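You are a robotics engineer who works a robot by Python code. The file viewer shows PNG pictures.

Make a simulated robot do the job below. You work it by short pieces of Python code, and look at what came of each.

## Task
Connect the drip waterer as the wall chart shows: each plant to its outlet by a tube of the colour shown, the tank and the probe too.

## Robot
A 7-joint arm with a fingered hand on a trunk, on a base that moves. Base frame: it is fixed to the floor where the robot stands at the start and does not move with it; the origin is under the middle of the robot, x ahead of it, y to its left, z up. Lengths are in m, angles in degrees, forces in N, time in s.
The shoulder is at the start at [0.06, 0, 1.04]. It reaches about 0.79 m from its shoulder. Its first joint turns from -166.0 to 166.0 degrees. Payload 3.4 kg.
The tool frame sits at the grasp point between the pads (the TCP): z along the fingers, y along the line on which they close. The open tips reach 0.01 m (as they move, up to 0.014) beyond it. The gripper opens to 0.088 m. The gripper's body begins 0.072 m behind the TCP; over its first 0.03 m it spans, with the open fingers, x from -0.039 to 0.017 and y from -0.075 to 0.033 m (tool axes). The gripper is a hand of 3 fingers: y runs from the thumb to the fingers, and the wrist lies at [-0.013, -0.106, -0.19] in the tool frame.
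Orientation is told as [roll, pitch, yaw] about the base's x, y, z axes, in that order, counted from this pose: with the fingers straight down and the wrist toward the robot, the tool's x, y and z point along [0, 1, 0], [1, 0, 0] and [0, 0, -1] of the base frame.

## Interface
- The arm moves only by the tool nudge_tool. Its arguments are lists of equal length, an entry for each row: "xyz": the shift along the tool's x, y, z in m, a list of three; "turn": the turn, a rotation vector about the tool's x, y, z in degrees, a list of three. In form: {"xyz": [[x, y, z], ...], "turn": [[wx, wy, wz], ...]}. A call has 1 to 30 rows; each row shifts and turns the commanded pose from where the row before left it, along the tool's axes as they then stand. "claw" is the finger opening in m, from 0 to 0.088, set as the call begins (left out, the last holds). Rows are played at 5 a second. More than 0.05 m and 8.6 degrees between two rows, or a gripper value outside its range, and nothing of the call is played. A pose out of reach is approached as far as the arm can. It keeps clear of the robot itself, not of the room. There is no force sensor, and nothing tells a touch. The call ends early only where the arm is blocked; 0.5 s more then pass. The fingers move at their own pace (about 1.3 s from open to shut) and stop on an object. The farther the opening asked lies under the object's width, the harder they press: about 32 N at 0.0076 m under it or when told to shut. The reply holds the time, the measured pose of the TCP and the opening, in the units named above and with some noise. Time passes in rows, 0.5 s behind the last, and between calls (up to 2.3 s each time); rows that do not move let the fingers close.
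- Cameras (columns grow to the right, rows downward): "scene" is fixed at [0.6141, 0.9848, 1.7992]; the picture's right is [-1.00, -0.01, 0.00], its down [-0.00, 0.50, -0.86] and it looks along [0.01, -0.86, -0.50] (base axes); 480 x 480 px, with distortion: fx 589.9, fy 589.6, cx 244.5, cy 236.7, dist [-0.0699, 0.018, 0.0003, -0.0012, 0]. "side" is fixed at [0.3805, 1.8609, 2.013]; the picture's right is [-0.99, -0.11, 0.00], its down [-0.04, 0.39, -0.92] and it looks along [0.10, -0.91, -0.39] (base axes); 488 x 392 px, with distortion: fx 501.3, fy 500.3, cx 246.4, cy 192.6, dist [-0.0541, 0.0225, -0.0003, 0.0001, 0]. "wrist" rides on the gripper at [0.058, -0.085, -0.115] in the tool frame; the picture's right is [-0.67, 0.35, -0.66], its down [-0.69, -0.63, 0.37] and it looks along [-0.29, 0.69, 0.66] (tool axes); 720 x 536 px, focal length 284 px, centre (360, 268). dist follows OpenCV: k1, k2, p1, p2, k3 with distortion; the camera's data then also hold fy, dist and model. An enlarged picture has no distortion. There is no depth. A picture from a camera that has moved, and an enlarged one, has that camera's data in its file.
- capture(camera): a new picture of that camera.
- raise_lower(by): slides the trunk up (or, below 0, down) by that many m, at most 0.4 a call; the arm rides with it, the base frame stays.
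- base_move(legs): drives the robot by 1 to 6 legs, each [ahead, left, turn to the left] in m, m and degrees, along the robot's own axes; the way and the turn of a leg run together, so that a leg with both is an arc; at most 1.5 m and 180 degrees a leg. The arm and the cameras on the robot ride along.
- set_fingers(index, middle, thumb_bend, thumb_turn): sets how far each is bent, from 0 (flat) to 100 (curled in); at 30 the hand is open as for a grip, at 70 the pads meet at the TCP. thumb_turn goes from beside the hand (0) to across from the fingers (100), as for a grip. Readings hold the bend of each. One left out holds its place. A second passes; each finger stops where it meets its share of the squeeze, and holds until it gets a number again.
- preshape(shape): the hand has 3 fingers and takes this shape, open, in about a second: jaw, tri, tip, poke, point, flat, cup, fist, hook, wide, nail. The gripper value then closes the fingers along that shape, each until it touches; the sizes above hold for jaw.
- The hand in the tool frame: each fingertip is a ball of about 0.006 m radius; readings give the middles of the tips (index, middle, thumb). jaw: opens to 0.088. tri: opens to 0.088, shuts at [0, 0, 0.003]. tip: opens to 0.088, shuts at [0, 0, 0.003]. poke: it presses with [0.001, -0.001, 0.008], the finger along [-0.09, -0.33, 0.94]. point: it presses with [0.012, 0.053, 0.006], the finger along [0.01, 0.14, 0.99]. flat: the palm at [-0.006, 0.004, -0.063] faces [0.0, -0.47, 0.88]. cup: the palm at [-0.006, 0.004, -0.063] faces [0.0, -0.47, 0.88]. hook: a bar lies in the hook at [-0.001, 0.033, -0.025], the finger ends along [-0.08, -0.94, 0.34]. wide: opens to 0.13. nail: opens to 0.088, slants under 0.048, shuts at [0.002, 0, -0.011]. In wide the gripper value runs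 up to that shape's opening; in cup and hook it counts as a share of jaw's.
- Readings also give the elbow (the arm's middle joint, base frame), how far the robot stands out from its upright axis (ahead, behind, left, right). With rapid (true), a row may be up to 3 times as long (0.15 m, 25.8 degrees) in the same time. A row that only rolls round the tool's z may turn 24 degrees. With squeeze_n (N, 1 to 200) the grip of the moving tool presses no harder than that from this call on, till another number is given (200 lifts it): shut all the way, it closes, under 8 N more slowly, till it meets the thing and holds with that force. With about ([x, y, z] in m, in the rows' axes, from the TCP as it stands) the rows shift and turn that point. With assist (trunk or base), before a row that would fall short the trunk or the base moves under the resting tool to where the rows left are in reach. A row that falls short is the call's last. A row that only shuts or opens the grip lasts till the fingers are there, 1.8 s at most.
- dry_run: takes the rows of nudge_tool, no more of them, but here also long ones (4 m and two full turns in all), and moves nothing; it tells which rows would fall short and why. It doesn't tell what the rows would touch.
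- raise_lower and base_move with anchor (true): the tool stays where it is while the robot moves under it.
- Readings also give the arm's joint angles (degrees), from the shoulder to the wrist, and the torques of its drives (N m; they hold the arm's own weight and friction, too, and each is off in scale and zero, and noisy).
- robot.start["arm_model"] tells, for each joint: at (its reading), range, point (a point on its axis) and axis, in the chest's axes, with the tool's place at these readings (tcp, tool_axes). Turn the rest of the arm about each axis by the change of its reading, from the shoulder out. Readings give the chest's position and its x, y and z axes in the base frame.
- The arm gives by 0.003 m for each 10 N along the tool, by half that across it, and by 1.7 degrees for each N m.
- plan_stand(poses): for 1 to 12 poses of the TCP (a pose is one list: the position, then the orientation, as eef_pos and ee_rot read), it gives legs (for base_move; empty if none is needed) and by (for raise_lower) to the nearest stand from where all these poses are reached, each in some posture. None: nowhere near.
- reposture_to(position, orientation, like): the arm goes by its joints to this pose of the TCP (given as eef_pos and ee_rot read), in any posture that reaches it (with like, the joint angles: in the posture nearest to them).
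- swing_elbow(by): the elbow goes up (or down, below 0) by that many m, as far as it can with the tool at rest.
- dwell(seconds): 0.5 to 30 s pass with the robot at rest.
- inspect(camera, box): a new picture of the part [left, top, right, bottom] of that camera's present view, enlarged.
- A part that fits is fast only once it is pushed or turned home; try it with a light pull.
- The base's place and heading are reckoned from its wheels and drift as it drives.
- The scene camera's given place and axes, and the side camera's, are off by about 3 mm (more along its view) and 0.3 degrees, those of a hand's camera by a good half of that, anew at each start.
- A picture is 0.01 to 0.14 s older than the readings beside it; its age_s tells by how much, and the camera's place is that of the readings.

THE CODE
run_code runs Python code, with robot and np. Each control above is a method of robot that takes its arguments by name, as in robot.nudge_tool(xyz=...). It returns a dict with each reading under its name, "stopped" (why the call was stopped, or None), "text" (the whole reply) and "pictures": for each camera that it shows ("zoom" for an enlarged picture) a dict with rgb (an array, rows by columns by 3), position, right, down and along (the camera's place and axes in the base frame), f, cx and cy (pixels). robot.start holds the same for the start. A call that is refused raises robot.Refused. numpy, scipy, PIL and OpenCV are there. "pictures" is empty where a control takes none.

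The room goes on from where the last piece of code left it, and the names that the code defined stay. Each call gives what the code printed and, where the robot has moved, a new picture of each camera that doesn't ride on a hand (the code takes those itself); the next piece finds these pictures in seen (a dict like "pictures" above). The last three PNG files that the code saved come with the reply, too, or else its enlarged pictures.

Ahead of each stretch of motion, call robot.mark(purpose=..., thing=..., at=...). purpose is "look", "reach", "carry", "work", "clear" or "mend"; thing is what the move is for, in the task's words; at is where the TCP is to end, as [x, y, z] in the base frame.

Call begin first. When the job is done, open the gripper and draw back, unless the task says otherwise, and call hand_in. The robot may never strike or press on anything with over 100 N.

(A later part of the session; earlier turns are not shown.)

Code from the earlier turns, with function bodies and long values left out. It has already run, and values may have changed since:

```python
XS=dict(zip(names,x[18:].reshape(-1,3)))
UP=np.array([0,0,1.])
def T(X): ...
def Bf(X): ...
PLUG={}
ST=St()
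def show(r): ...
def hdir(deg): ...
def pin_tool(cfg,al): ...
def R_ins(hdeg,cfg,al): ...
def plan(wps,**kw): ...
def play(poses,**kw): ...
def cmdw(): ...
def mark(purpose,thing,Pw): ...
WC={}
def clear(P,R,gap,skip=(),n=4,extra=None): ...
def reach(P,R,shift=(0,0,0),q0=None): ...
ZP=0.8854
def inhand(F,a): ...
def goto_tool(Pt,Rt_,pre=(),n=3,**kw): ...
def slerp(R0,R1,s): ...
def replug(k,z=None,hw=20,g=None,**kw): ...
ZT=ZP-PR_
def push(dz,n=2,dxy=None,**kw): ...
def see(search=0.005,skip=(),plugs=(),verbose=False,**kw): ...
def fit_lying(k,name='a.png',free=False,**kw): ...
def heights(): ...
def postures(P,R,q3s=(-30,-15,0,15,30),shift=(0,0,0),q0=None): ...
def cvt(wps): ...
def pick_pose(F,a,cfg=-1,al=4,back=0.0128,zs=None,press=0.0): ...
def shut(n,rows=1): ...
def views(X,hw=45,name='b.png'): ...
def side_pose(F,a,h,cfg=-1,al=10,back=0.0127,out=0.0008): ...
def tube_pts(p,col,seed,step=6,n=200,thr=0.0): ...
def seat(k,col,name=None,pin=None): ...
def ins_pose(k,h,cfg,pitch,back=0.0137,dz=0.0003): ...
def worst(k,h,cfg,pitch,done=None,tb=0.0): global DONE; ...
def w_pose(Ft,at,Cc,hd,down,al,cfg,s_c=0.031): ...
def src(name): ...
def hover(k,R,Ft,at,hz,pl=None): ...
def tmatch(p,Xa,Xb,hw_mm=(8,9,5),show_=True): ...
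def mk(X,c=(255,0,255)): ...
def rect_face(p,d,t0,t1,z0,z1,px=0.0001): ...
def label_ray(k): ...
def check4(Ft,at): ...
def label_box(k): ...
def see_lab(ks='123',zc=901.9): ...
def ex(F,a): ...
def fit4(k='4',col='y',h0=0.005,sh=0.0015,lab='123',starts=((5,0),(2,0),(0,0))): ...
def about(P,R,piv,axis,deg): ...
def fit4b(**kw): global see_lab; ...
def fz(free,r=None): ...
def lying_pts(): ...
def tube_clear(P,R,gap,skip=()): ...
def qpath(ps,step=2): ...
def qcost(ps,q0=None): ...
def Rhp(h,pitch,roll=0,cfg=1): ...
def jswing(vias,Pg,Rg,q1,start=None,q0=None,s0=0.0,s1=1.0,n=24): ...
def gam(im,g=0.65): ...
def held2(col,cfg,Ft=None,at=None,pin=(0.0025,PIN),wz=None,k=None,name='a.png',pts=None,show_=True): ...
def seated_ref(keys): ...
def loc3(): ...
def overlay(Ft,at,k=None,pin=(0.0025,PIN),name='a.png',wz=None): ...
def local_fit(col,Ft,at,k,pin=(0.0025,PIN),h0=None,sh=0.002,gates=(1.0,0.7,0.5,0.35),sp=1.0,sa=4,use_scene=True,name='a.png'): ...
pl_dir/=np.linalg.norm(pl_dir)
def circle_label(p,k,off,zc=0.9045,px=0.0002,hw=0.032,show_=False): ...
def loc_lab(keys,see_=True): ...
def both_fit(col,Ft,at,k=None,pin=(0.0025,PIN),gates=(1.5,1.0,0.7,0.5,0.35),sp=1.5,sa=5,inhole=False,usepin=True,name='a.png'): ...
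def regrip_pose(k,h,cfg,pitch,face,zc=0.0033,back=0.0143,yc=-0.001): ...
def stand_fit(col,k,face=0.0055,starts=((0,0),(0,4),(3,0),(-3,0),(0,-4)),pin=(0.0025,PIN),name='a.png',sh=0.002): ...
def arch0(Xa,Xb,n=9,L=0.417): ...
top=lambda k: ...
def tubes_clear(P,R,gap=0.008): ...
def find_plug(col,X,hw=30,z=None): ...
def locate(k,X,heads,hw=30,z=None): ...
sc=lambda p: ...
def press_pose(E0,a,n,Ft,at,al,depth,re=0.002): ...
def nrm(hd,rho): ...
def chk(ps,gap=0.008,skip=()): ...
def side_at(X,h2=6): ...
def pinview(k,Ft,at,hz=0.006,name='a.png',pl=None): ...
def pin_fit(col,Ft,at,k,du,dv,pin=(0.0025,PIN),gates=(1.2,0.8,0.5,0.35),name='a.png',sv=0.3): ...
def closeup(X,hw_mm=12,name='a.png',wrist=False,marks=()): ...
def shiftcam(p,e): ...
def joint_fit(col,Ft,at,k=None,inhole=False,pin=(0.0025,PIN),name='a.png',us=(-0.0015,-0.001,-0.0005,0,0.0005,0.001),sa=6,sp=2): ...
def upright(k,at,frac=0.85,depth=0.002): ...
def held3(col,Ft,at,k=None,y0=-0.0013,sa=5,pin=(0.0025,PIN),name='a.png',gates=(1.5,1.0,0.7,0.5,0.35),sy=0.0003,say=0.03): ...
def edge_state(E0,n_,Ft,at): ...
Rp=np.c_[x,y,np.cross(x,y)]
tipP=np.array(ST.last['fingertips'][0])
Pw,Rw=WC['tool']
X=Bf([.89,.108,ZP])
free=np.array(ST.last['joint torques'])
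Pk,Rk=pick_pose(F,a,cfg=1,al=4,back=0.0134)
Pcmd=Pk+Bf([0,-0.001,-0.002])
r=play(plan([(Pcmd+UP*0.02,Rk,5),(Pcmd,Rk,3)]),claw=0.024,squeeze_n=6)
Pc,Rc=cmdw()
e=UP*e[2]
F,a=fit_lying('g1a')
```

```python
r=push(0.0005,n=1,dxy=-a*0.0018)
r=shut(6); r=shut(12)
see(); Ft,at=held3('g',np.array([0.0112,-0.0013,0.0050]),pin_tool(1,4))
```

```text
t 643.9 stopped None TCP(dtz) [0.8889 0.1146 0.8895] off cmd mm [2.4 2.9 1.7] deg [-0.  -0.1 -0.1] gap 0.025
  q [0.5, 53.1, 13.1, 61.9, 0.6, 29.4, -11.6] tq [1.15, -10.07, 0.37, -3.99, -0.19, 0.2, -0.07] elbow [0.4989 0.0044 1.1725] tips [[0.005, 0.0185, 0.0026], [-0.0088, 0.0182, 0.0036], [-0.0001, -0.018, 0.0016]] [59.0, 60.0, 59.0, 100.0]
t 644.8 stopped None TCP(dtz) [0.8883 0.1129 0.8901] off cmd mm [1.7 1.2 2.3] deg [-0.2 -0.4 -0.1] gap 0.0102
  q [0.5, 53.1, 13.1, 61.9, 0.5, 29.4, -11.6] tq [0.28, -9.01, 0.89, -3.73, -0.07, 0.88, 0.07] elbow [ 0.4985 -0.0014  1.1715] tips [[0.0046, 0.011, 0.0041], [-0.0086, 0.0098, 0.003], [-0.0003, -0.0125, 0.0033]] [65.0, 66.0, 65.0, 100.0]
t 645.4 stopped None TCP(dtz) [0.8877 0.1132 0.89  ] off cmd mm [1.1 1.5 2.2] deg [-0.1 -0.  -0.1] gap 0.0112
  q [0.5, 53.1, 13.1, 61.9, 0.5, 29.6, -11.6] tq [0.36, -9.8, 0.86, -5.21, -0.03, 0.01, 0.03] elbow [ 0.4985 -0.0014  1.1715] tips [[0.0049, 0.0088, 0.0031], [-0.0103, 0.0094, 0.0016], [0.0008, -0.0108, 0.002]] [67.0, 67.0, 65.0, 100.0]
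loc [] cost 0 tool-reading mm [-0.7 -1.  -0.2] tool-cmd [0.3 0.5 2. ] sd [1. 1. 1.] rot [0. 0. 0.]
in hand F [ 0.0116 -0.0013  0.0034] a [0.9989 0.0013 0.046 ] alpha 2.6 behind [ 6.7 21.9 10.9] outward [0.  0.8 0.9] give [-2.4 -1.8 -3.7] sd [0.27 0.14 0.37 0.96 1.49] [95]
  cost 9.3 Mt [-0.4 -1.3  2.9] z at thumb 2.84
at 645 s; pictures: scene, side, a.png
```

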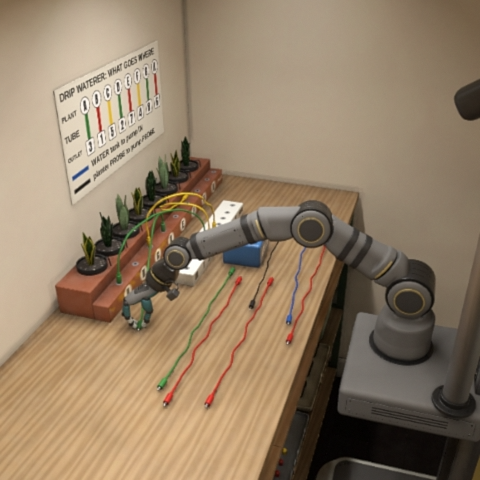

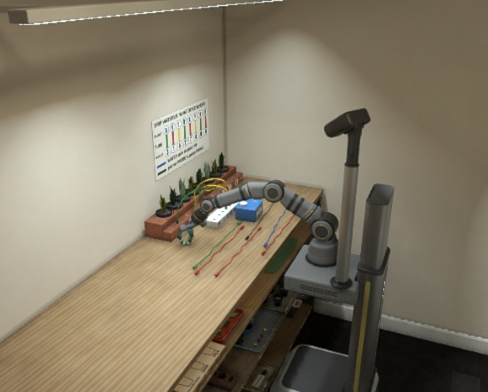

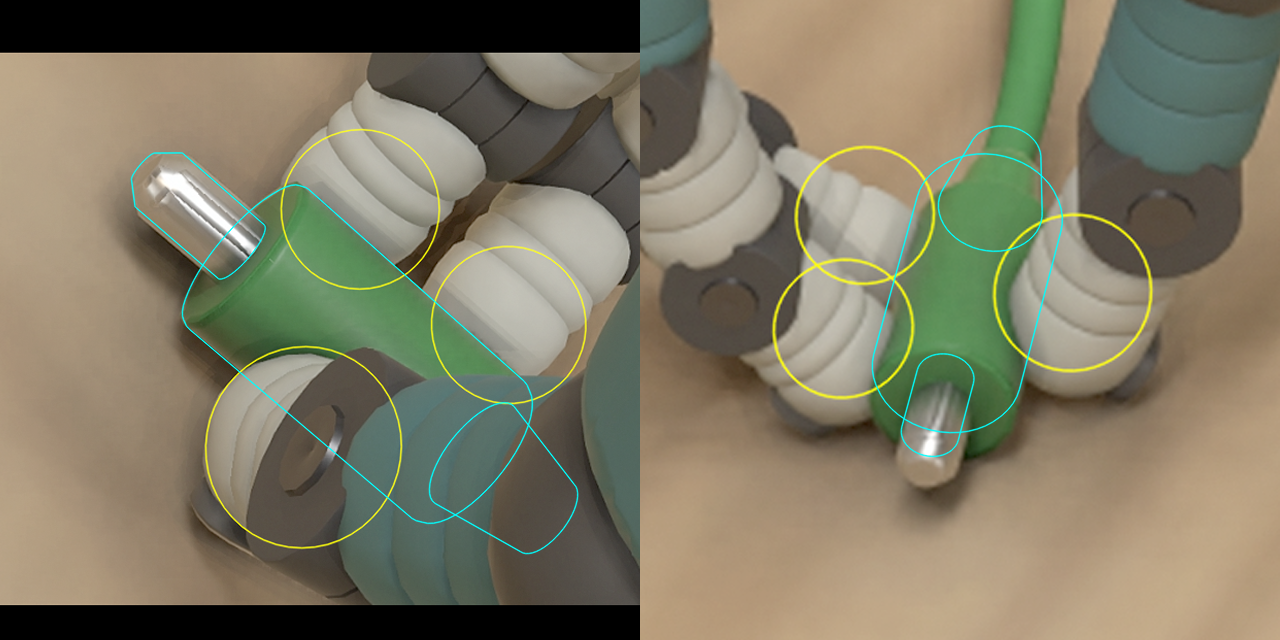

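```python
Ft=Ft+[0,0,0.0008]; E0=Bf([0.9625,0.095,0.928]); n_=nrm(180,16); P1,R1=press_pose(E0,pl_dir,n_,Ft,at,6,-0.0035)
print(clear(P1-n_*0.0055,R1,0.008,n=6),reach(P1,R1),tubes_clear(P1,R1))
Pc,Rc=cmdw(); WC['tool']=(Pc+Bf([0.0003,0.001,-0.0008]),Rc); Pw,Rw=WC['tool']
ps=plan(cvt([(Pw+UP*0.015,Rw,1.5),(Bf([.915,.105,.945]),slerp(Rw,R1,0.6),2),(P1+n_*0.008,R1,2),(P1,R1,1.5)])); chk(ps[2:])
mark('carry','green tube plug for outlet 2: seat it deeper in the fingers at the ledge edge',P1)
r=play(ps); free=np.array(r['joint torques'])
see(); Ft,at=held3('g',Ft,at); edge_state(E0,n_,Ft,at); views(E0,30)
```

```text
[('mtip-ledge', 0.6), ('ttip-ledge', 2.1), ('itip-ledge', 2.4), ('mid-ledge', 7.8), ('mid-box', 8.9), ('thumb-ledge', 11.0)] (np.float64(0.54), [-8, 55, -2, 54, 0, 17, 9], 0.0) [('g3', 'mid', np.float64(53.2)), ('y2', 'flange', np.float64(283.9)), ('y1', 'flange', np.float64(194.9)), ('g1', 'thumb', np.float64(62.8))]
qcost (np.float64(5.2807527537155305), np.float64(81.89909343129325), np.float64(17.462426282516613), 4.1201027028479804e-05, [-8, 55, -1, 54, 0, 17, 9])
sim (7, [('ttip-ledge', 6.4), ('mtip-ledge', 6.7), ('itip-ledge', 8.5), ('mid-pots', 12.3), ('mid-ledge', 19.2)], [-8, 55, -1, 54, 0, 17, 9], 0.0)
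tubes {'g3': ('mid', 52.5), 'y2': ('flange', 283.1), 'y1': ('flange', 194.1), 'g1': ('ttip', 26.4)}
t 647.5 stopped None TCP(dtz) [0.9589 0.0943 0.9444] off cmd mm [-0.2  0.3  0.2] deg [0.1 0.2 0.2] gap 0.0103
  q [-7.4, 55.4, -0.8, 53.0, 0.0, 18.4, 8.2] tq [0.37, -12.5, 0.28, -7.36, -0.01, -0.82, 0.09] elbow [0.505  0.0267 1.1614] tips [[0.0049, 0.0088, 0.0031], [-0.0093, 0.0101, 0.0028], [0.0007, -0.0109, 0.0018]] [68.0, 67.0, 65.0, 100.0]
loc [] cost 0 tool-reading mm [-0.7 -0.6 -0.1] tool-cmd [-0.9 -0.3  0.1] sd [1. 1. 1.] rot [0. 0. 0.]
in hand F [ 0.0117 -0.0012  0.0047] a [0.9977 0.0017 0.0682] alpha 3.9 behind [ 6.8 21.  11.1] outward [1.1 0.5 2.2] give [-2.4 -1.2 -3.4] sd [0.31 0.2  0.29 0.78 1.35] [93]
  cost 4.3 Mt [-0.3 -1.2  3.9] z at thumb 3.84
gap to edge 4.5 sideways -0.8 plug slope to edge 2.3 [('mtip-ledge', 6.8), ('ttip-ledge', 7.2), ('itip-ledge', 8.5)]
at 648 s; pictures: scene, side, a.png, b.png
```

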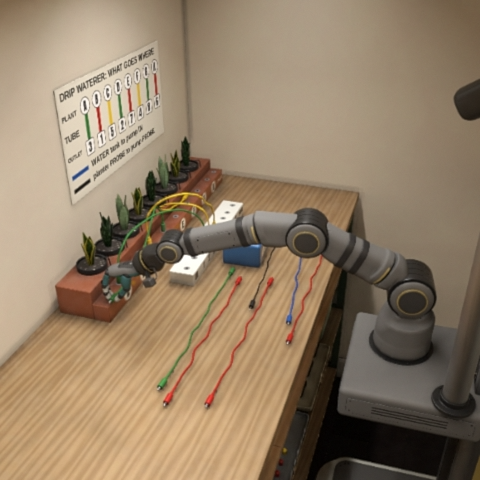

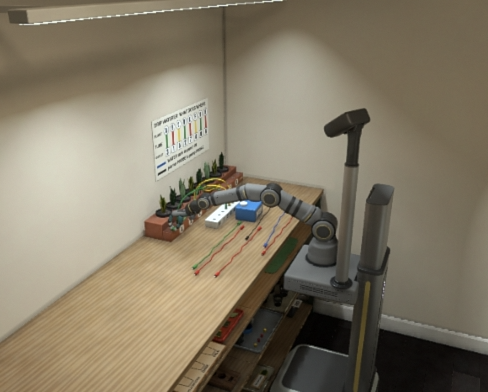

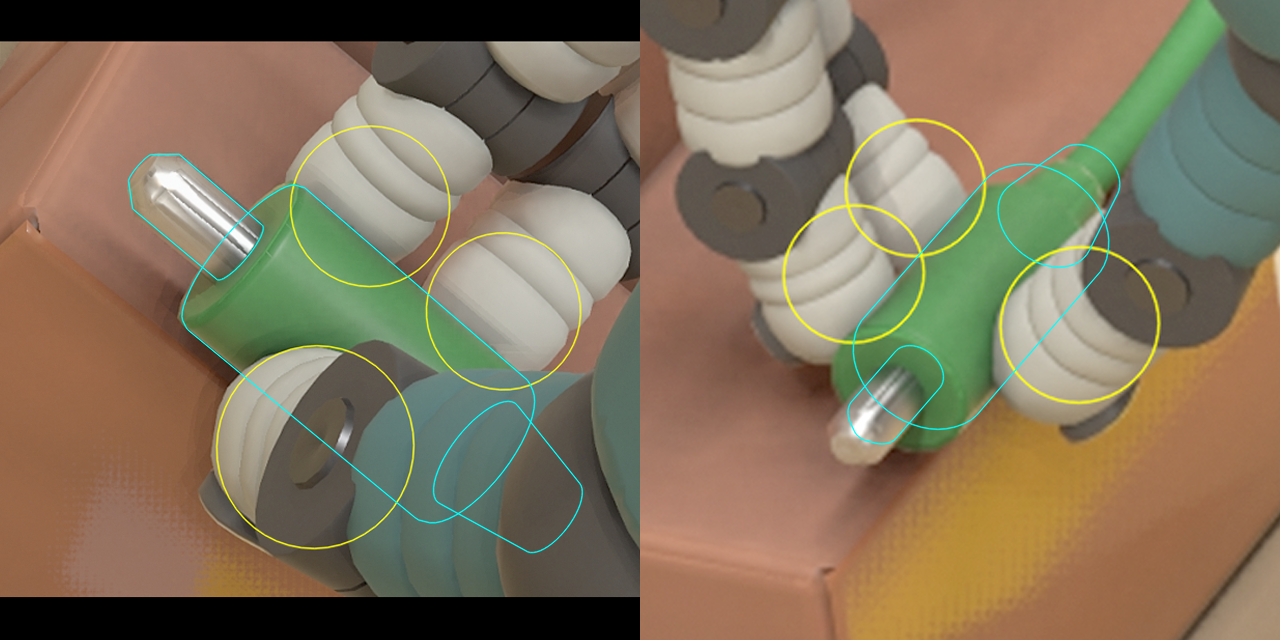

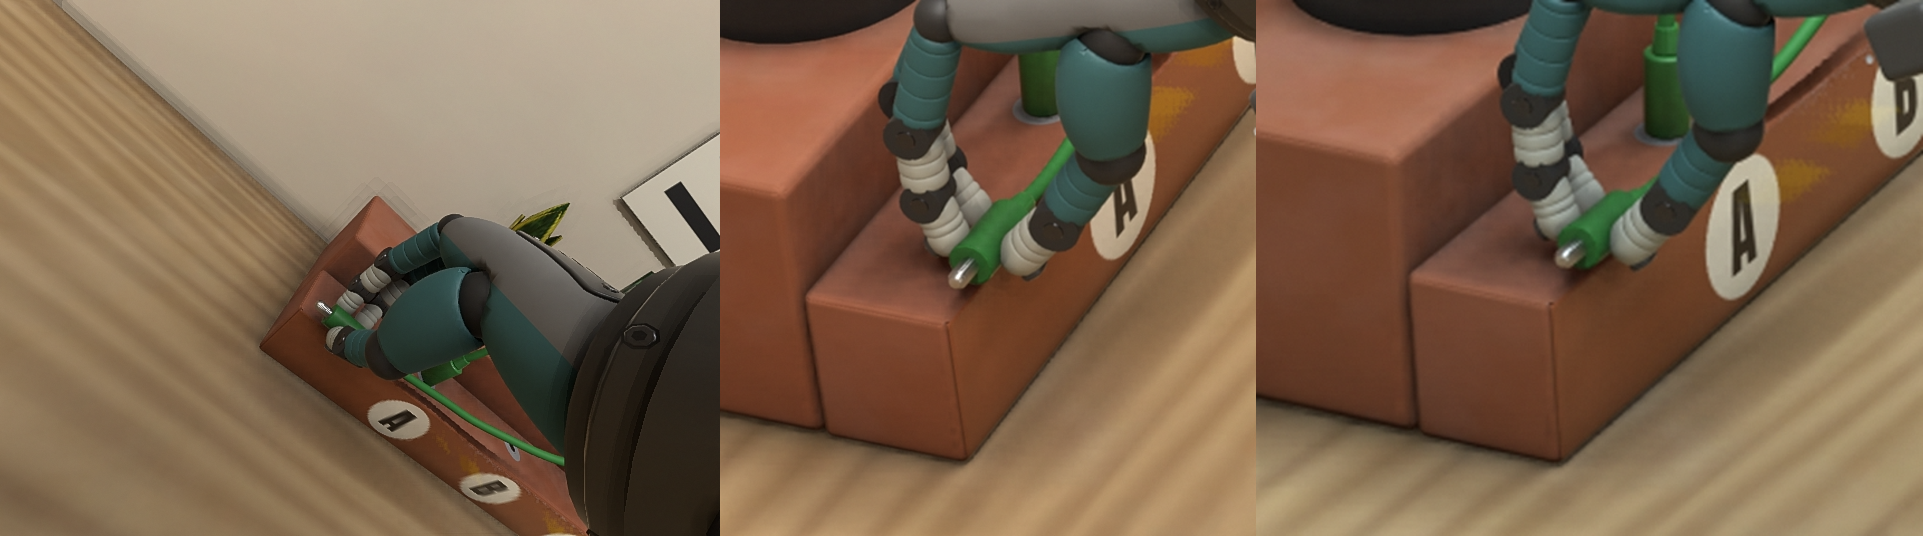

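```python
loc_lab('AB'); overlay(Ft,at); g,sw,s_=edge_state(E0,n_,Ft,at)
```

```text
loc [] cost 0 tool-reading mm [-0.7 -0.5 -0.1] tool-cmd [-0.9 -0.3  0.1] sd [1. 1. 1.] rot [0. 0. 0.]
 label A [ -3.39 903.86  20.68  84.  ]
 label B [ -4.7  903.73  20.73  85.  ]
 shift [ 1.56  1.81 -1.09] tool-cmd [ 0.6  1.5 -1. ] [('ttip-ledge', 5.3), ('mtip-ledge', 5.6)]
gap to edge 3.0 sideways 0.3 plug slope to edge 2.3 [('ttip-ledge', 5.3), ('mtip-ledge', 5.6), ('itip-ledge', 7.4)]
at 648 s; pictures: a.png
```

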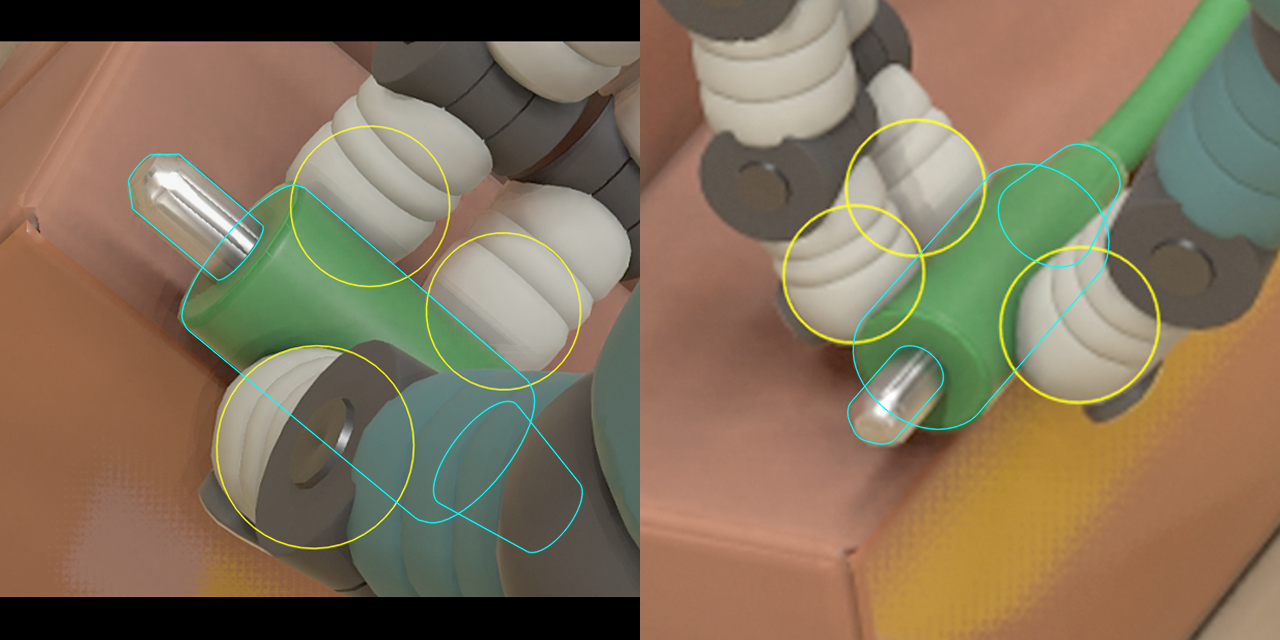

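```python
n_=nrm(180,22); P2,R2=press_pose(E0,pl_dir,n_,Ft,at,6,0.001); print(clear(P2-n_*0.0008,R2,0.008,n=3))
r=goto_tool(P2,R2,n=2); print(fz(free))
Pc,Rc=cmdw(); r=play(plan([(Pc-n_*0.0038,Rc,3)]),claw=0.0,squeeze_n=3); print(fz(free))
loc_lab('AB'); Ft,at=held3('g',Ft-[0,0,0.0012],pin_tool(1,6)); g,sw,s_=edge_state(E0,n_,Ft,at)
```

```text
[('mtip-ledge', 2.0), ('ttip-ledge', 2.5), ('itip-ledge', 3.7)]
t 649.0 stopped None TCP(dtz) [0.9589 0.0944 0.9411] off cmd mm [0.2 1.  1.1] deg [ 0.3  0.2 -0.2] gap 0.0103
  q [-8.9, 52.5, -3.2, 62.3, -0.4, 5.9, 9.7] tq [0.1, -11.86, -0.05, -7.18, 0.03, -0.84, 0.12] elbow [0.4951 0.0307 1.1732] tips [[0.0049, 0.0088, 0.0031], [-0.0093, 0.0101, 0.0028], [0.0007, -0.0109, 0.0018]] [68.0, 67.0, 65.0, 100.0]
[-1.6 -0.4  1.1]
t 650.5 stopped None TCP(dtz) [0.9614 0.0946 0.9381] off cmd mm [1.3 1.2 1.6] deg [ 0.1  0.  -0.2] gap 0.0095
  q [-8.9, 53.1, -3.1, 61.8, -0.4, 5.9, 9.7] tq [0.34, -10.63, 0.22, -6.42, -0.02, -0.41, 0.04] elbow [0.4998 0.0326 1.1721] tips [[0.0047, 0.01, 0.0046], [-0.0093, 0.0101, 0.0028], [0.0003, -0.0118, 0.0017]] [66.0, 67.0, 65.0, 100.0]
[-0.4 -0.   2.7]
loc [] cost 0 tool-reading mm [-1.7 -0.7  0.5] tool-cmd [-0.4  0.5  2.1] sd [1. 1. 1.] rot [0. 0. 0.]
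 label A [ -0.67 905.37  20.4   85.  ]
 label B [ -1.02 905.05  20.5   84.  ]
 shift [ 0.24  0.51 -0.97] tool-cmd [-0.2  1.   1.1] [('mtip-ledge', 1.3), ('ttip-ledge', 2.1)]
in hand F [ 0.0116 -0.0012  0.0038] a [0.9975 0.0067 0.0702] alpha 4.0 behind [ 6.8 20.9 11.5] outward [-1.2 -0.4  1.3] give [-1.2 -1.  -2.7] sd [0.33 0.21 0.24 0.68 1.64] [108]
  cost 5.7 Mt [-0.4 -1.3  3. ] z at thumb 2.95
gap to edge -1.6 sideways -0.0 plug slope to edge 1.9 [('mtip-ledge', 1.3), ('ttip-ledge', 2.1), ('itip-ledge', 3.1)]
at 650 s; pictures: scene, side, a.png
```

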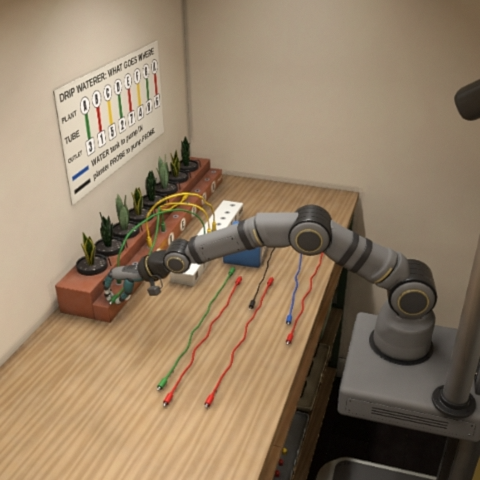

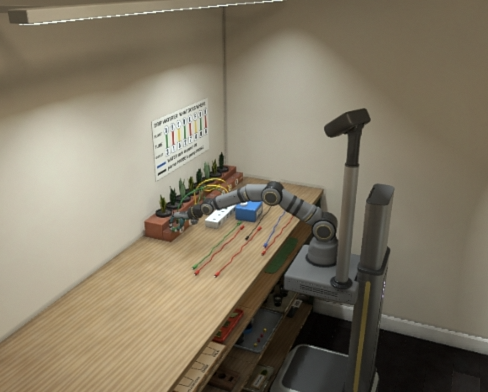

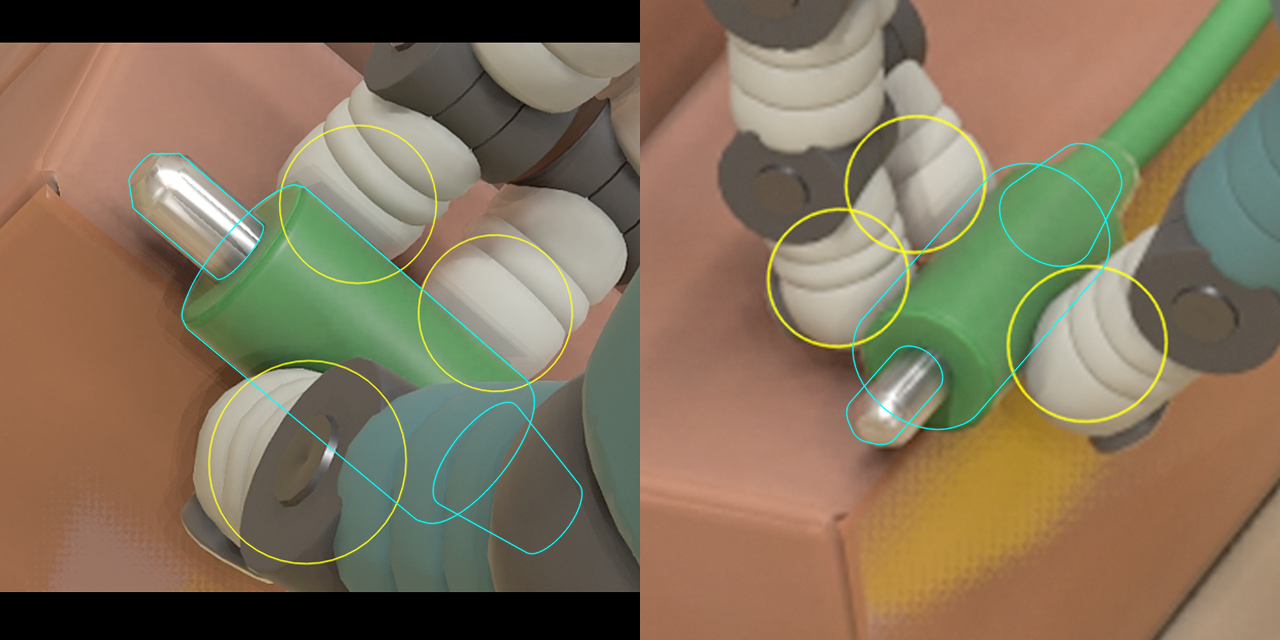

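```python
Pc,Rc=cmdw(); r=play(plan([(Pc-n_*0.0013,Rc,1)])); print(fz(free)); r=shut(18)
loc_lab('AB'); Ft,at=held3('g',Ft-[0,0,0.0006],at); g,sw,s_=edge_state(E0,n_,Ft,at)
```

```text
t 651.4 stopped None TCP(dtz) [0.9619 0.0942 0.9376] off cmd mm [1.2 0.8 2.3] deg [ 0.1  0.  -0.2] gap 0.0095
  q [-8.9, 53.4, -3.1, 61.5, -0.4, 5.9, 9.7] tq [0.34, -10.89, 0.06, -6.42, -0.03, -0.36, 0.06] elbow [0.5004 0.0296 1.1677] tips [[0.0047, 0.01, 0.0046], [-0.0093, 0.0101, 0.0028], [0.0003, -0.0118, 0.0017]] [66.0, 67.0, 65.0, 100.0]
[0.6 0.2 2.1]
t 652.2 stopped None TCP(dtz) [0.962  0.0938 0.9372] off cmd mm [1.3 0.5 1.9] deg [ 0.1  0.1 -0.2] gap 0.0081
  q [-9.1, 53.4, -3.4, 61.5, -0.4, 5.8, 9.8] tq [-0.68, -10.36, 0.98, -5.85, 0.07, -0.04, 0.17] elbow [0.4996 0.0288 1.171 ] tips [[0.0063, 0.0081, 0.0037], [-0.009, 0.009, 0.0029], [0.0001, -0.0101, 0.0021]] [68.0, 68.0, 66.0, 100.0]
loc ['B'] cost 0.2 tool-reading mm [-0.7  0.1 -1.4] tool-cmd [0.6 0.6 0.5] sd [0.65 1.38 0.7 ] rot [ 0.04 -0.01 -0.  ]
 label A [ -0.11 904.88  20.37  83.  ]
 label B [ -0.1  904.71  20.41  84.  ]
 shift [-0.16  0.32 -0.2 ] tool-cmd [0.4 0.9 0.3] [('mtip-ledge', -0.7), ('ttip-ledge', 1.0)]
in hand F [ 0.0123 -0.0014  0.0013] a [ 0.9884 -0.0198  0.1507] alpha 8.7 behind [ 5.7 21.  11.7] outward [-3.3 -4.8 -2.6] give [-2.5 -1.4 -4. ] sd [0.33 0.22 0.23 0.83 1.92] [104]
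  cost 5.1 Mt [ 0.4 -1.2 -0.5] z at thumb -0.71
gap to edge -0.4 sideways 0.3 plug slope to edge -2.8 [('mtip-ledge', -0.7), ('ttip-ledge', 1.0), ('itip-ledge', 1.0)]
at 653 s; pictures: scene, side, a.png
```

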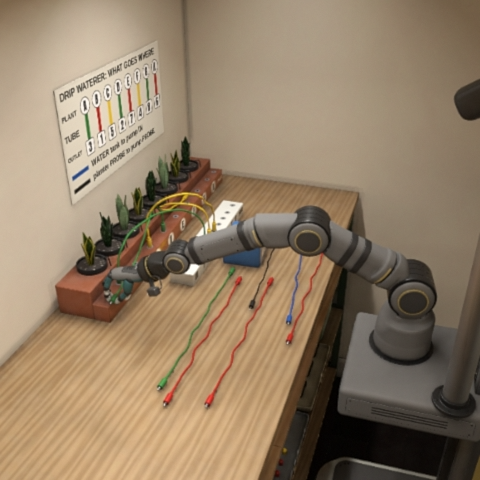

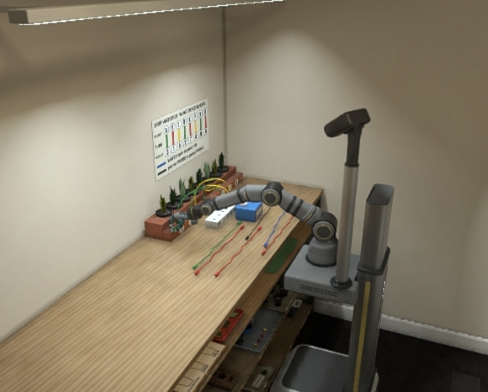

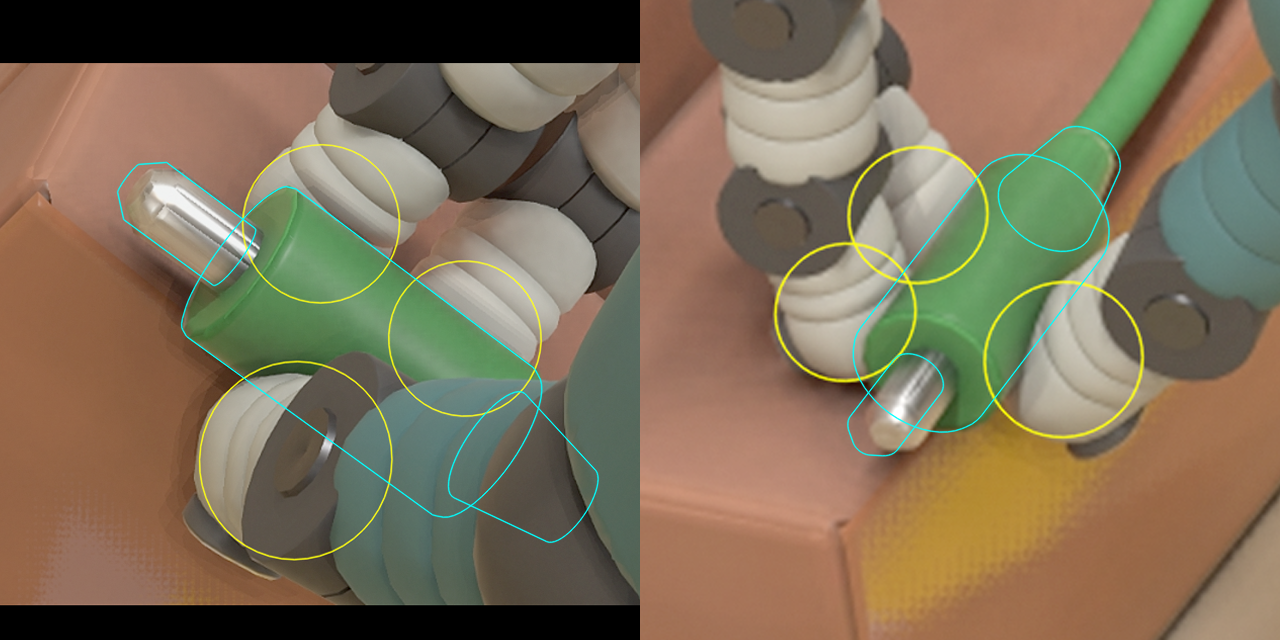

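```python
F,a=PLUG['g1a']; Pk,Rk=pick_pose(F+Bf([0.012,0,0]),hdir(100),cfg=1,al=5,back=0.0134); Pcmd=Pk+Bf([0,-0.001,-0.0022]); print(clear(Pk,Rk,0.02))
mark('mend','green tube plug: set down and grip anew',Pk)
Pc,Rc=cmdw()
r=play(plan([(Pc+n_*0.012,Rc,1.5),(Bf([.915,.108,.945]),slerp(Rc,Rk,0.5),1.5),(Pcmd+UP*0.015,Rk,2),(Pcmd,Rk,2)]),claw=0.0,squeeze_n=10)
see(); Ft,at=held3('g',Ft,at)
```

```text
[('mtip-table', 1.4), ('mid-table', 6.8), ('mid-ledge', 15.1), ('index-ledge', 28.0)]
t 654.8 stopped None TCP(dtz) [0.8983 0.1131 0.889 ] off cmd mm [1.5 0.  0.8] deg [-0.1 -0.  -0.1] gap 0.0072
  q [-2.9, 54.3, 8.8, 59.3, -1.0, 29.2, -2.1] tq [-0.33, -10.29, 1.01, -5.75, 0.03, -0.15, 0.13] elbow [0.5022 0.0142 1.1681] tips [[0.0045, 0.0088, 0.0031], [-0.009, 0.009, 0.0029], [0.0011, -0.0107, 0.0015]] [67.0, 68.0, 66.0, 100.0]
loc [] cost 0 tool-reading mm [-1.3 -0.3  0.6] tool-cmd [ 0.2 -0.3  1.5] sd [1. 1. 1.] rot [0. 0. 0.]
in hand F [ 0.0123 -0.0012  0.0002] a [0.9987 0.0051 0.0499] alpha 2.9 behind [ 7.6 21.1 11.1] outward [-3.3 -3.8 -1.9] give [-1.9 -1.5 -3.7] sd [0.27 0.16 0.36 1.04 1.44] [104]
  cost 6.0 Mt [ 0.3 -1.3 -0.4] z at thumb -0.5
at 655 s; pictures: scene, side, a.png
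```

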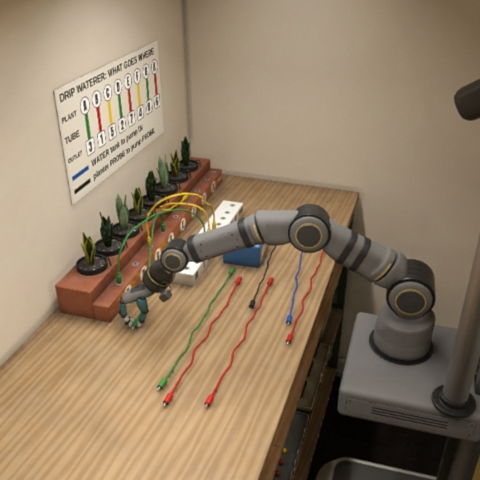

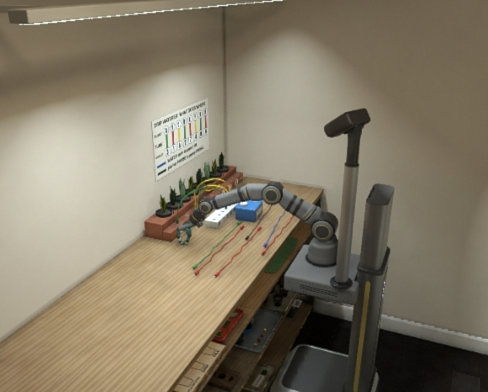

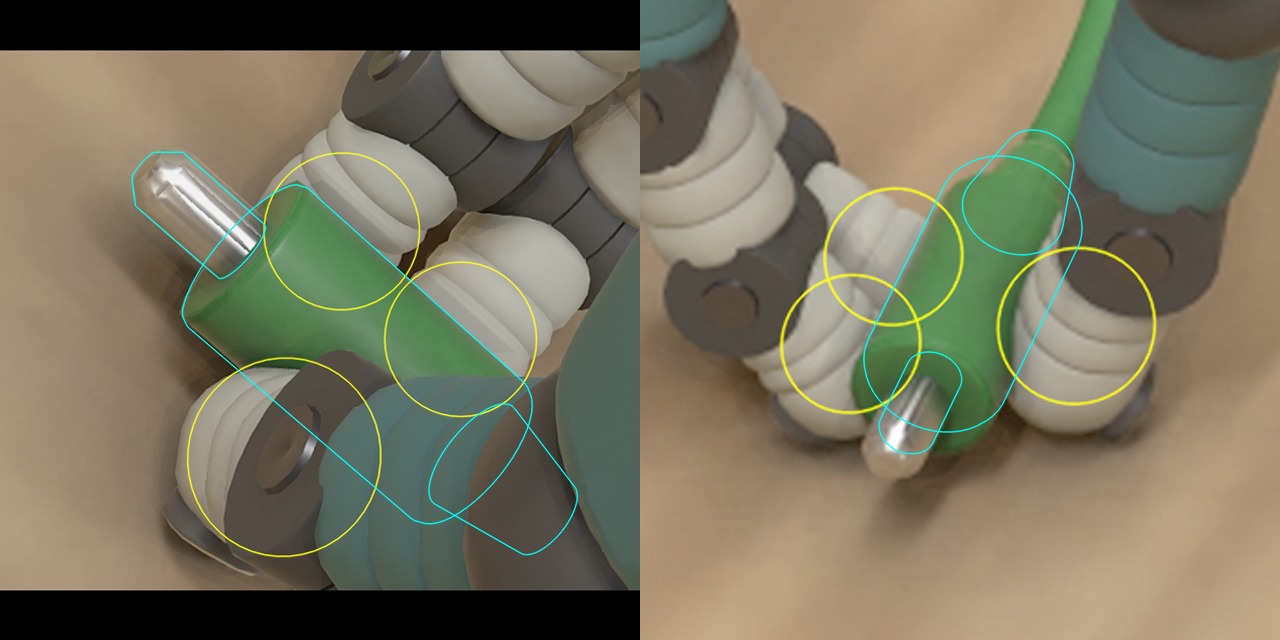

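```python
print(src('lying_pts'))
for k in('g2b','r1b'): replug(k)
for h in(-90,-94,-98,-102):
    R=R_ins(h,1,8); P=hover('2',R,Ft,at,-0.004); R_=R_ins(h,1,11.5); P_=ins_pose('2',h,1,11.5)[0]; print(h,tube_clear(P,R,0.008,skip=('g1','y1','y2','g3')),tube_clear(P_,R_,0.008,skip=('g1','y1','y2','g3')),clear(P,R,0.008,n=3))
R2=R_ins(-96,1,8); P2=hover('2',R2,Ft,at,0.012); print(T(P2)); Pc,Rc=cmdw(); WC['tool']=(Pc+Bf([0.0003,0.001,-0.0008]),Rc); Pw,Rw=WC['tool']
for q3 in(-15,-30):
    q1=[q for q in postures(P2,R2,q3s=(q3,)) if q[5]>0][0]; print(np.round(q1))
    wq=jswing([(0.1,Pw+Bf([0,-0.005,0.025])),(0.5,Bf([.868,-.04,.965])),(0.85,Bf([.848,-.17,.968]))],P2,R2,q1,s0=0.1,s1=0.8,n=20)
    ps=plan(cvt([(w[0],w[1],0.9) for w in wq])); chk(ps[2:])
```

```text
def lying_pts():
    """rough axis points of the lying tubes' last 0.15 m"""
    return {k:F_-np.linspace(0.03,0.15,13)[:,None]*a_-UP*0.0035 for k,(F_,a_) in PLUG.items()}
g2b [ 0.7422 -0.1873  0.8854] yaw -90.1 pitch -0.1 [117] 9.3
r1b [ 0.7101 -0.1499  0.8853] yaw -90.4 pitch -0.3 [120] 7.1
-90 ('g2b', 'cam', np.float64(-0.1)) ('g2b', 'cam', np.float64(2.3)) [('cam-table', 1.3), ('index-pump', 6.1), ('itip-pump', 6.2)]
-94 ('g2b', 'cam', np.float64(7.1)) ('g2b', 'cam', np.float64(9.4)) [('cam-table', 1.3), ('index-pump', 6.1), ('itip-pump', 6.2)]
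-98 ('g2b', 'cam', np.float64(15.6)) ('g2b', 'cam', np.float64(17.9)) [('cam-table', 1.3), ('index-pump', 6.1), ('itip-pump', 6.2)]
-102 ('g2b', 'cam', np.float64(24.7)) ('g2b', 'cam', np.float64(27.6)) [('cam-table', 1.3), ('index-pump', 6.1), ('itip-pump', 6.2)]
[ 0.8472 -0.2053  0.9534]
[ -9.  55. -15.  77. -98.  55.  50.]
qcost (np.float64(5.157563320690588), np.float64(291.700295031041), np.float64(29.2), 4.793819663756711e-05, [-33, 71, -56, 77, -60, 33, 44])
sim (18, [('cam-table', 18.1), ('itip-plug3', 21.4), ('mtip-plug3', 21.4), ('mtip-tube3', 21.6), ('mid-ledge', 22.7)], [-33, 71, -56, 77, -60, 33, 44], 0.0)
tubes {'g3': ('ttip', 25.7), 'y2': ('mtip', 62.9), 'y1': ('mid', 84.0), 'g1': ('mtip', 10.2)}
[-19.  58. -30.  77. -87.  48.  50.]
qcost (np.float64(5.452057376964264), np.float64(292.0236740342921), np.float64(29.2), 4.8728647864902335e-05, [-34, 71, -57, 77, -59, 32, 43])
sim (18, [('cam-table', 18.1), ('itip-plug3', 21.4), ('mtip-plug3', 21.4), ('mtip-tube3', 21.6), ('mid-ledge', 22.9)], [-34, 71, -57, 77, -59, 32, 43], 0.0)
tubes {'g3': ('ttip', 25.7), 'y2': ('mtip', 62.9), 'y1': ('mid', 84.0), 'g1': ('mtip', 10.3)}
at 655 s; pictures: 3340_zoom.png, 3341_zoom.png
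```

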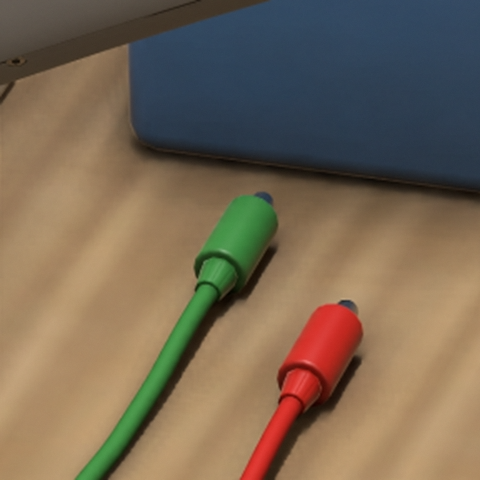

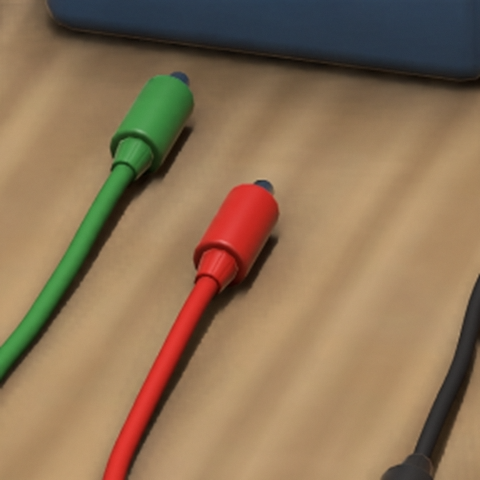

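```python
q1=[-9,55,-15,77,-98,55,50]
wq=jswing([(0.1,Pw+Bf([0,-0.005,0.025])),(0.5,Bf([.868,-.04,.965])),(0.85,Bf([.848,-.17,.968]))],P2,R2,q1,s0=0.1,s1=0.8,n=20)
mark('carry','green tube plug to pump outlet 2',P2)
wq=cvt([(w[0],w[1],0.9) for w in wq])
r=play(plan(wq[:11]),claw=0.0,squeeze_n=12)
see(); Ft,at=held3('g',Ft,at); views(WC['tool'][0],70)
```

```text
t 657.7 stopped None TCP(dtz) [ 0.866  -0.0585  0.9668] off cmd mm [1.2 1.1 0.6] deg [ 0.2  0.2 -0.2] gap 0.0073
  q [-30.6, 48.9, -35.1, 71.7, -36.3, 37.2, 19.4] tq [0.01, -10.78, -2.24, -6.59, -0.4, 0.04, 0.03] elbow [0.4645 0.092  1.1934] tips [[0.0064, 0.0087, 0.0028], [-0.009, 0.009, 0.0029], [0.0006, -0.0097, 0.0012]] [68.0, 68.0, 66.0, 100.0]
loc [] cost 0 tool-reading mm [-0.4  0.1  1.1] tool-cmd [0.7 1.2 1.7] sd [1. 1. 1.] rot [0. 0. 0.]
in hand F [ 0.0124 -0.0015  0.0002] a [ 0.9953 -0.0199  0.0947] alpha 5.4 behind [ 5.9 21.2 11.5] outward [-3.1 -4.7 -2.1] give [-1.9 -1.4 -4.6] sd [0.16 0.41 0.16 1.27 1.12] [97]
  cost 9.5 Mt [ 0.4 -1.3 -0.9] z at thumb -1.05
at 658 s; pictures: scene, side, a.png, b.png
```

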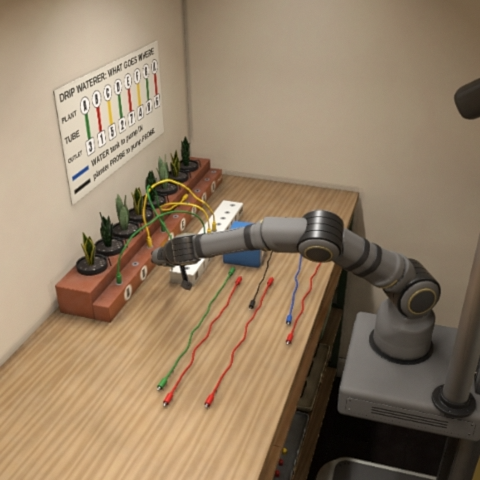

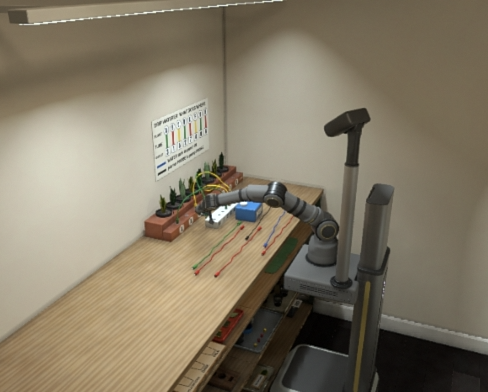

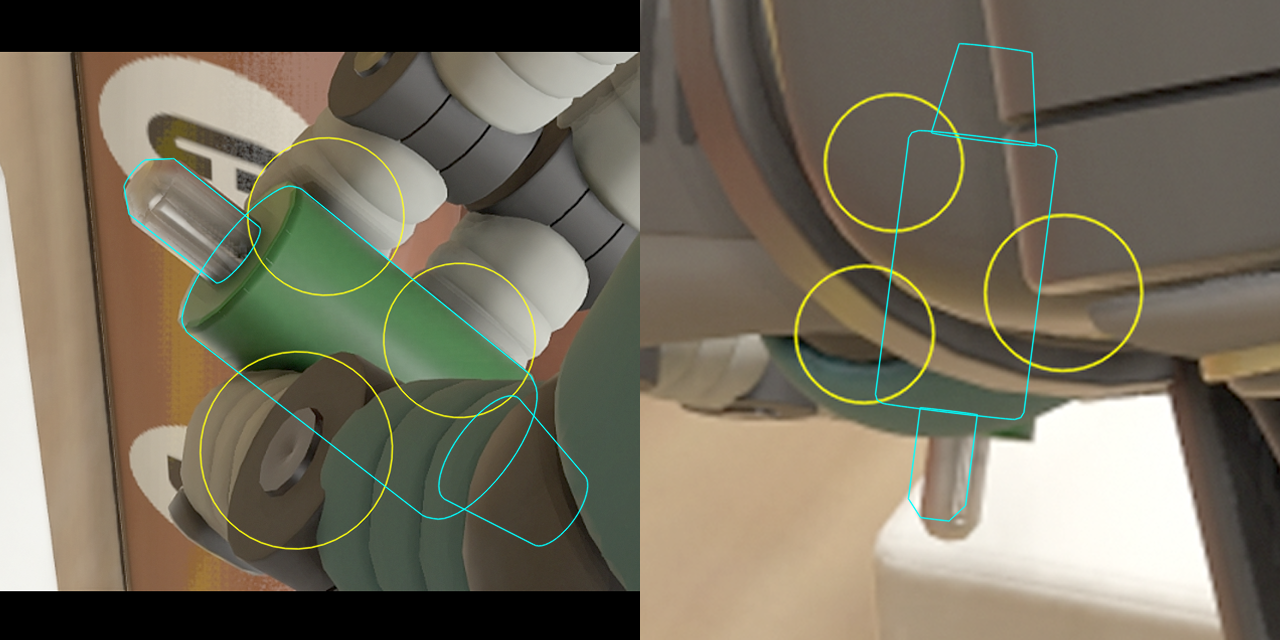

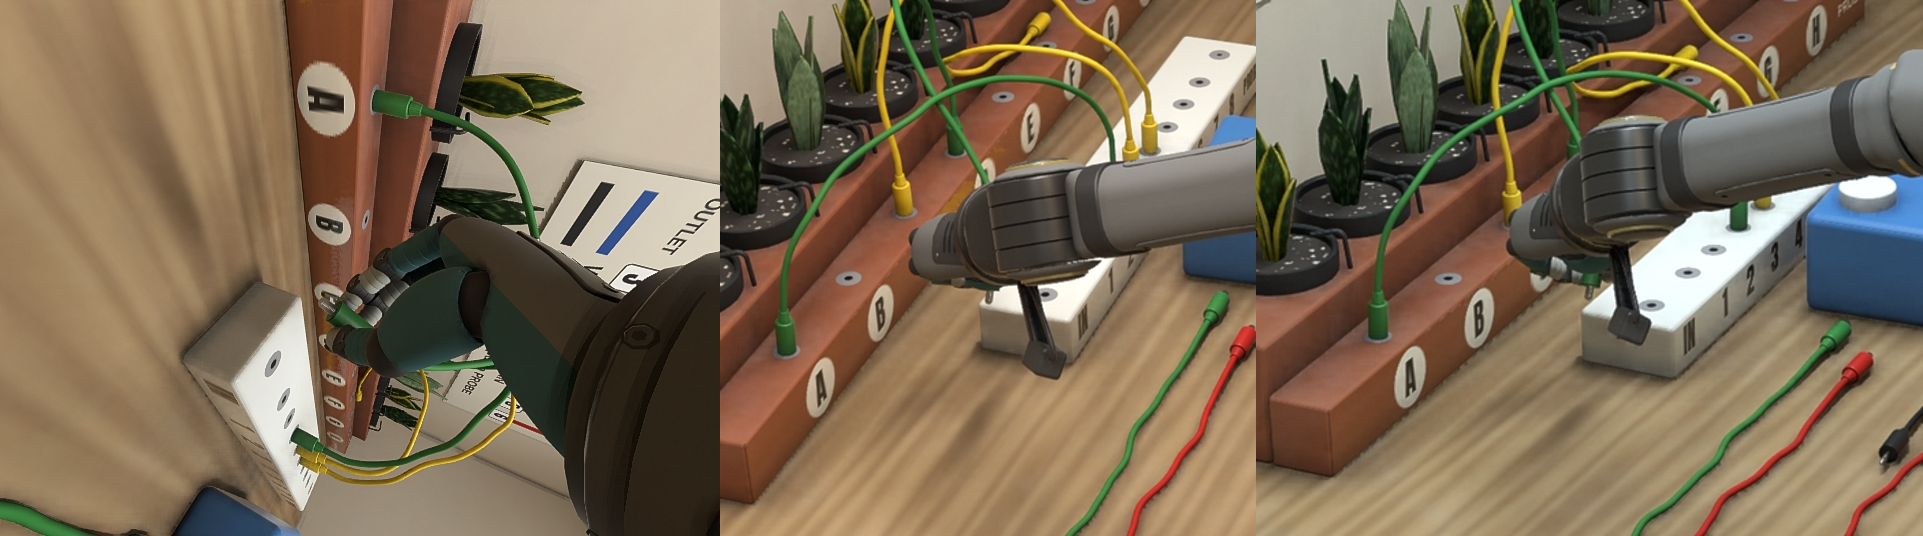

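```python
P2=hover('2',R2,Ft,at,0.008)
wq2=wq[11:-1]+cvt([(P2,R2,1.5)]) if False else wq[11:-1]+[(P2-Bf([0.0003,0.001,-0.0008]),R2,1.5)]
r=play(plan(wq2)); free=np.array(r['joint torques'])
see_lab('123'); Ft,at=held3('g',Ft,at,k='2'); views(XS['2']+UP*0.04,70)
```

```text
t 660.3 stopped None TCP(dtz) [ 0.8477 -0.2041  0.9498] off cmd mm [ 0.3  1.8 -0.6] deg [ 0.1 -0.1  0.1] gap 0.0
  q [-34.0, 72.9, -58.6, 75.9, -56.3, 31.7, 42.3] tq [0.43, -10.11, -3.59, -3.14, -0.14, 0.5, -0.04] elbow [0.4975 0.1138 1.1058] tips [[0.0064, 0.0022, 0.0039], [-0.0088, 0.0007, 0.0045], [-0.0017, -0.0036, 0.003]] [70.0, 71.0, 70.0, 100.0]
loc [] cost 0 tool-reading mm [-0.8 -0.4  1. ] tool-cmd [-0.6  1.4  0.4] sd [1. 1. 1.] rot [0. 0. 0.]
labels: shift mm [ 0.26 -0.09 -1.12] [np.float64(21.3), np.float64(21.4), np.float64(21.3)]
  tool-cmd [-0.3  1.3 -0.7]
in hand F [ 0.0132 -0.0014  0.0015] a [ 0.9908 -0.0079  0.1353] alpha 7.8 behind [ 6.4 21.4 14.5] outward [-3.3 -5.9 -3.5] give [-7.7 -6.3 -9.1] sd [0.25 0.71 0.15 2.46 1.66] [48]
  cost 4.4 Mt [ 1.3 -1.3 -0.1] z at thumb -0.4
  pin tip - socket mm [-0.49 -1.25  7.14] face - socket [-0.46 -1.32 16.64] tilt deg [-0.2  0.4]
at 665 s; pictures: scene, side, a.png, b.png
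```

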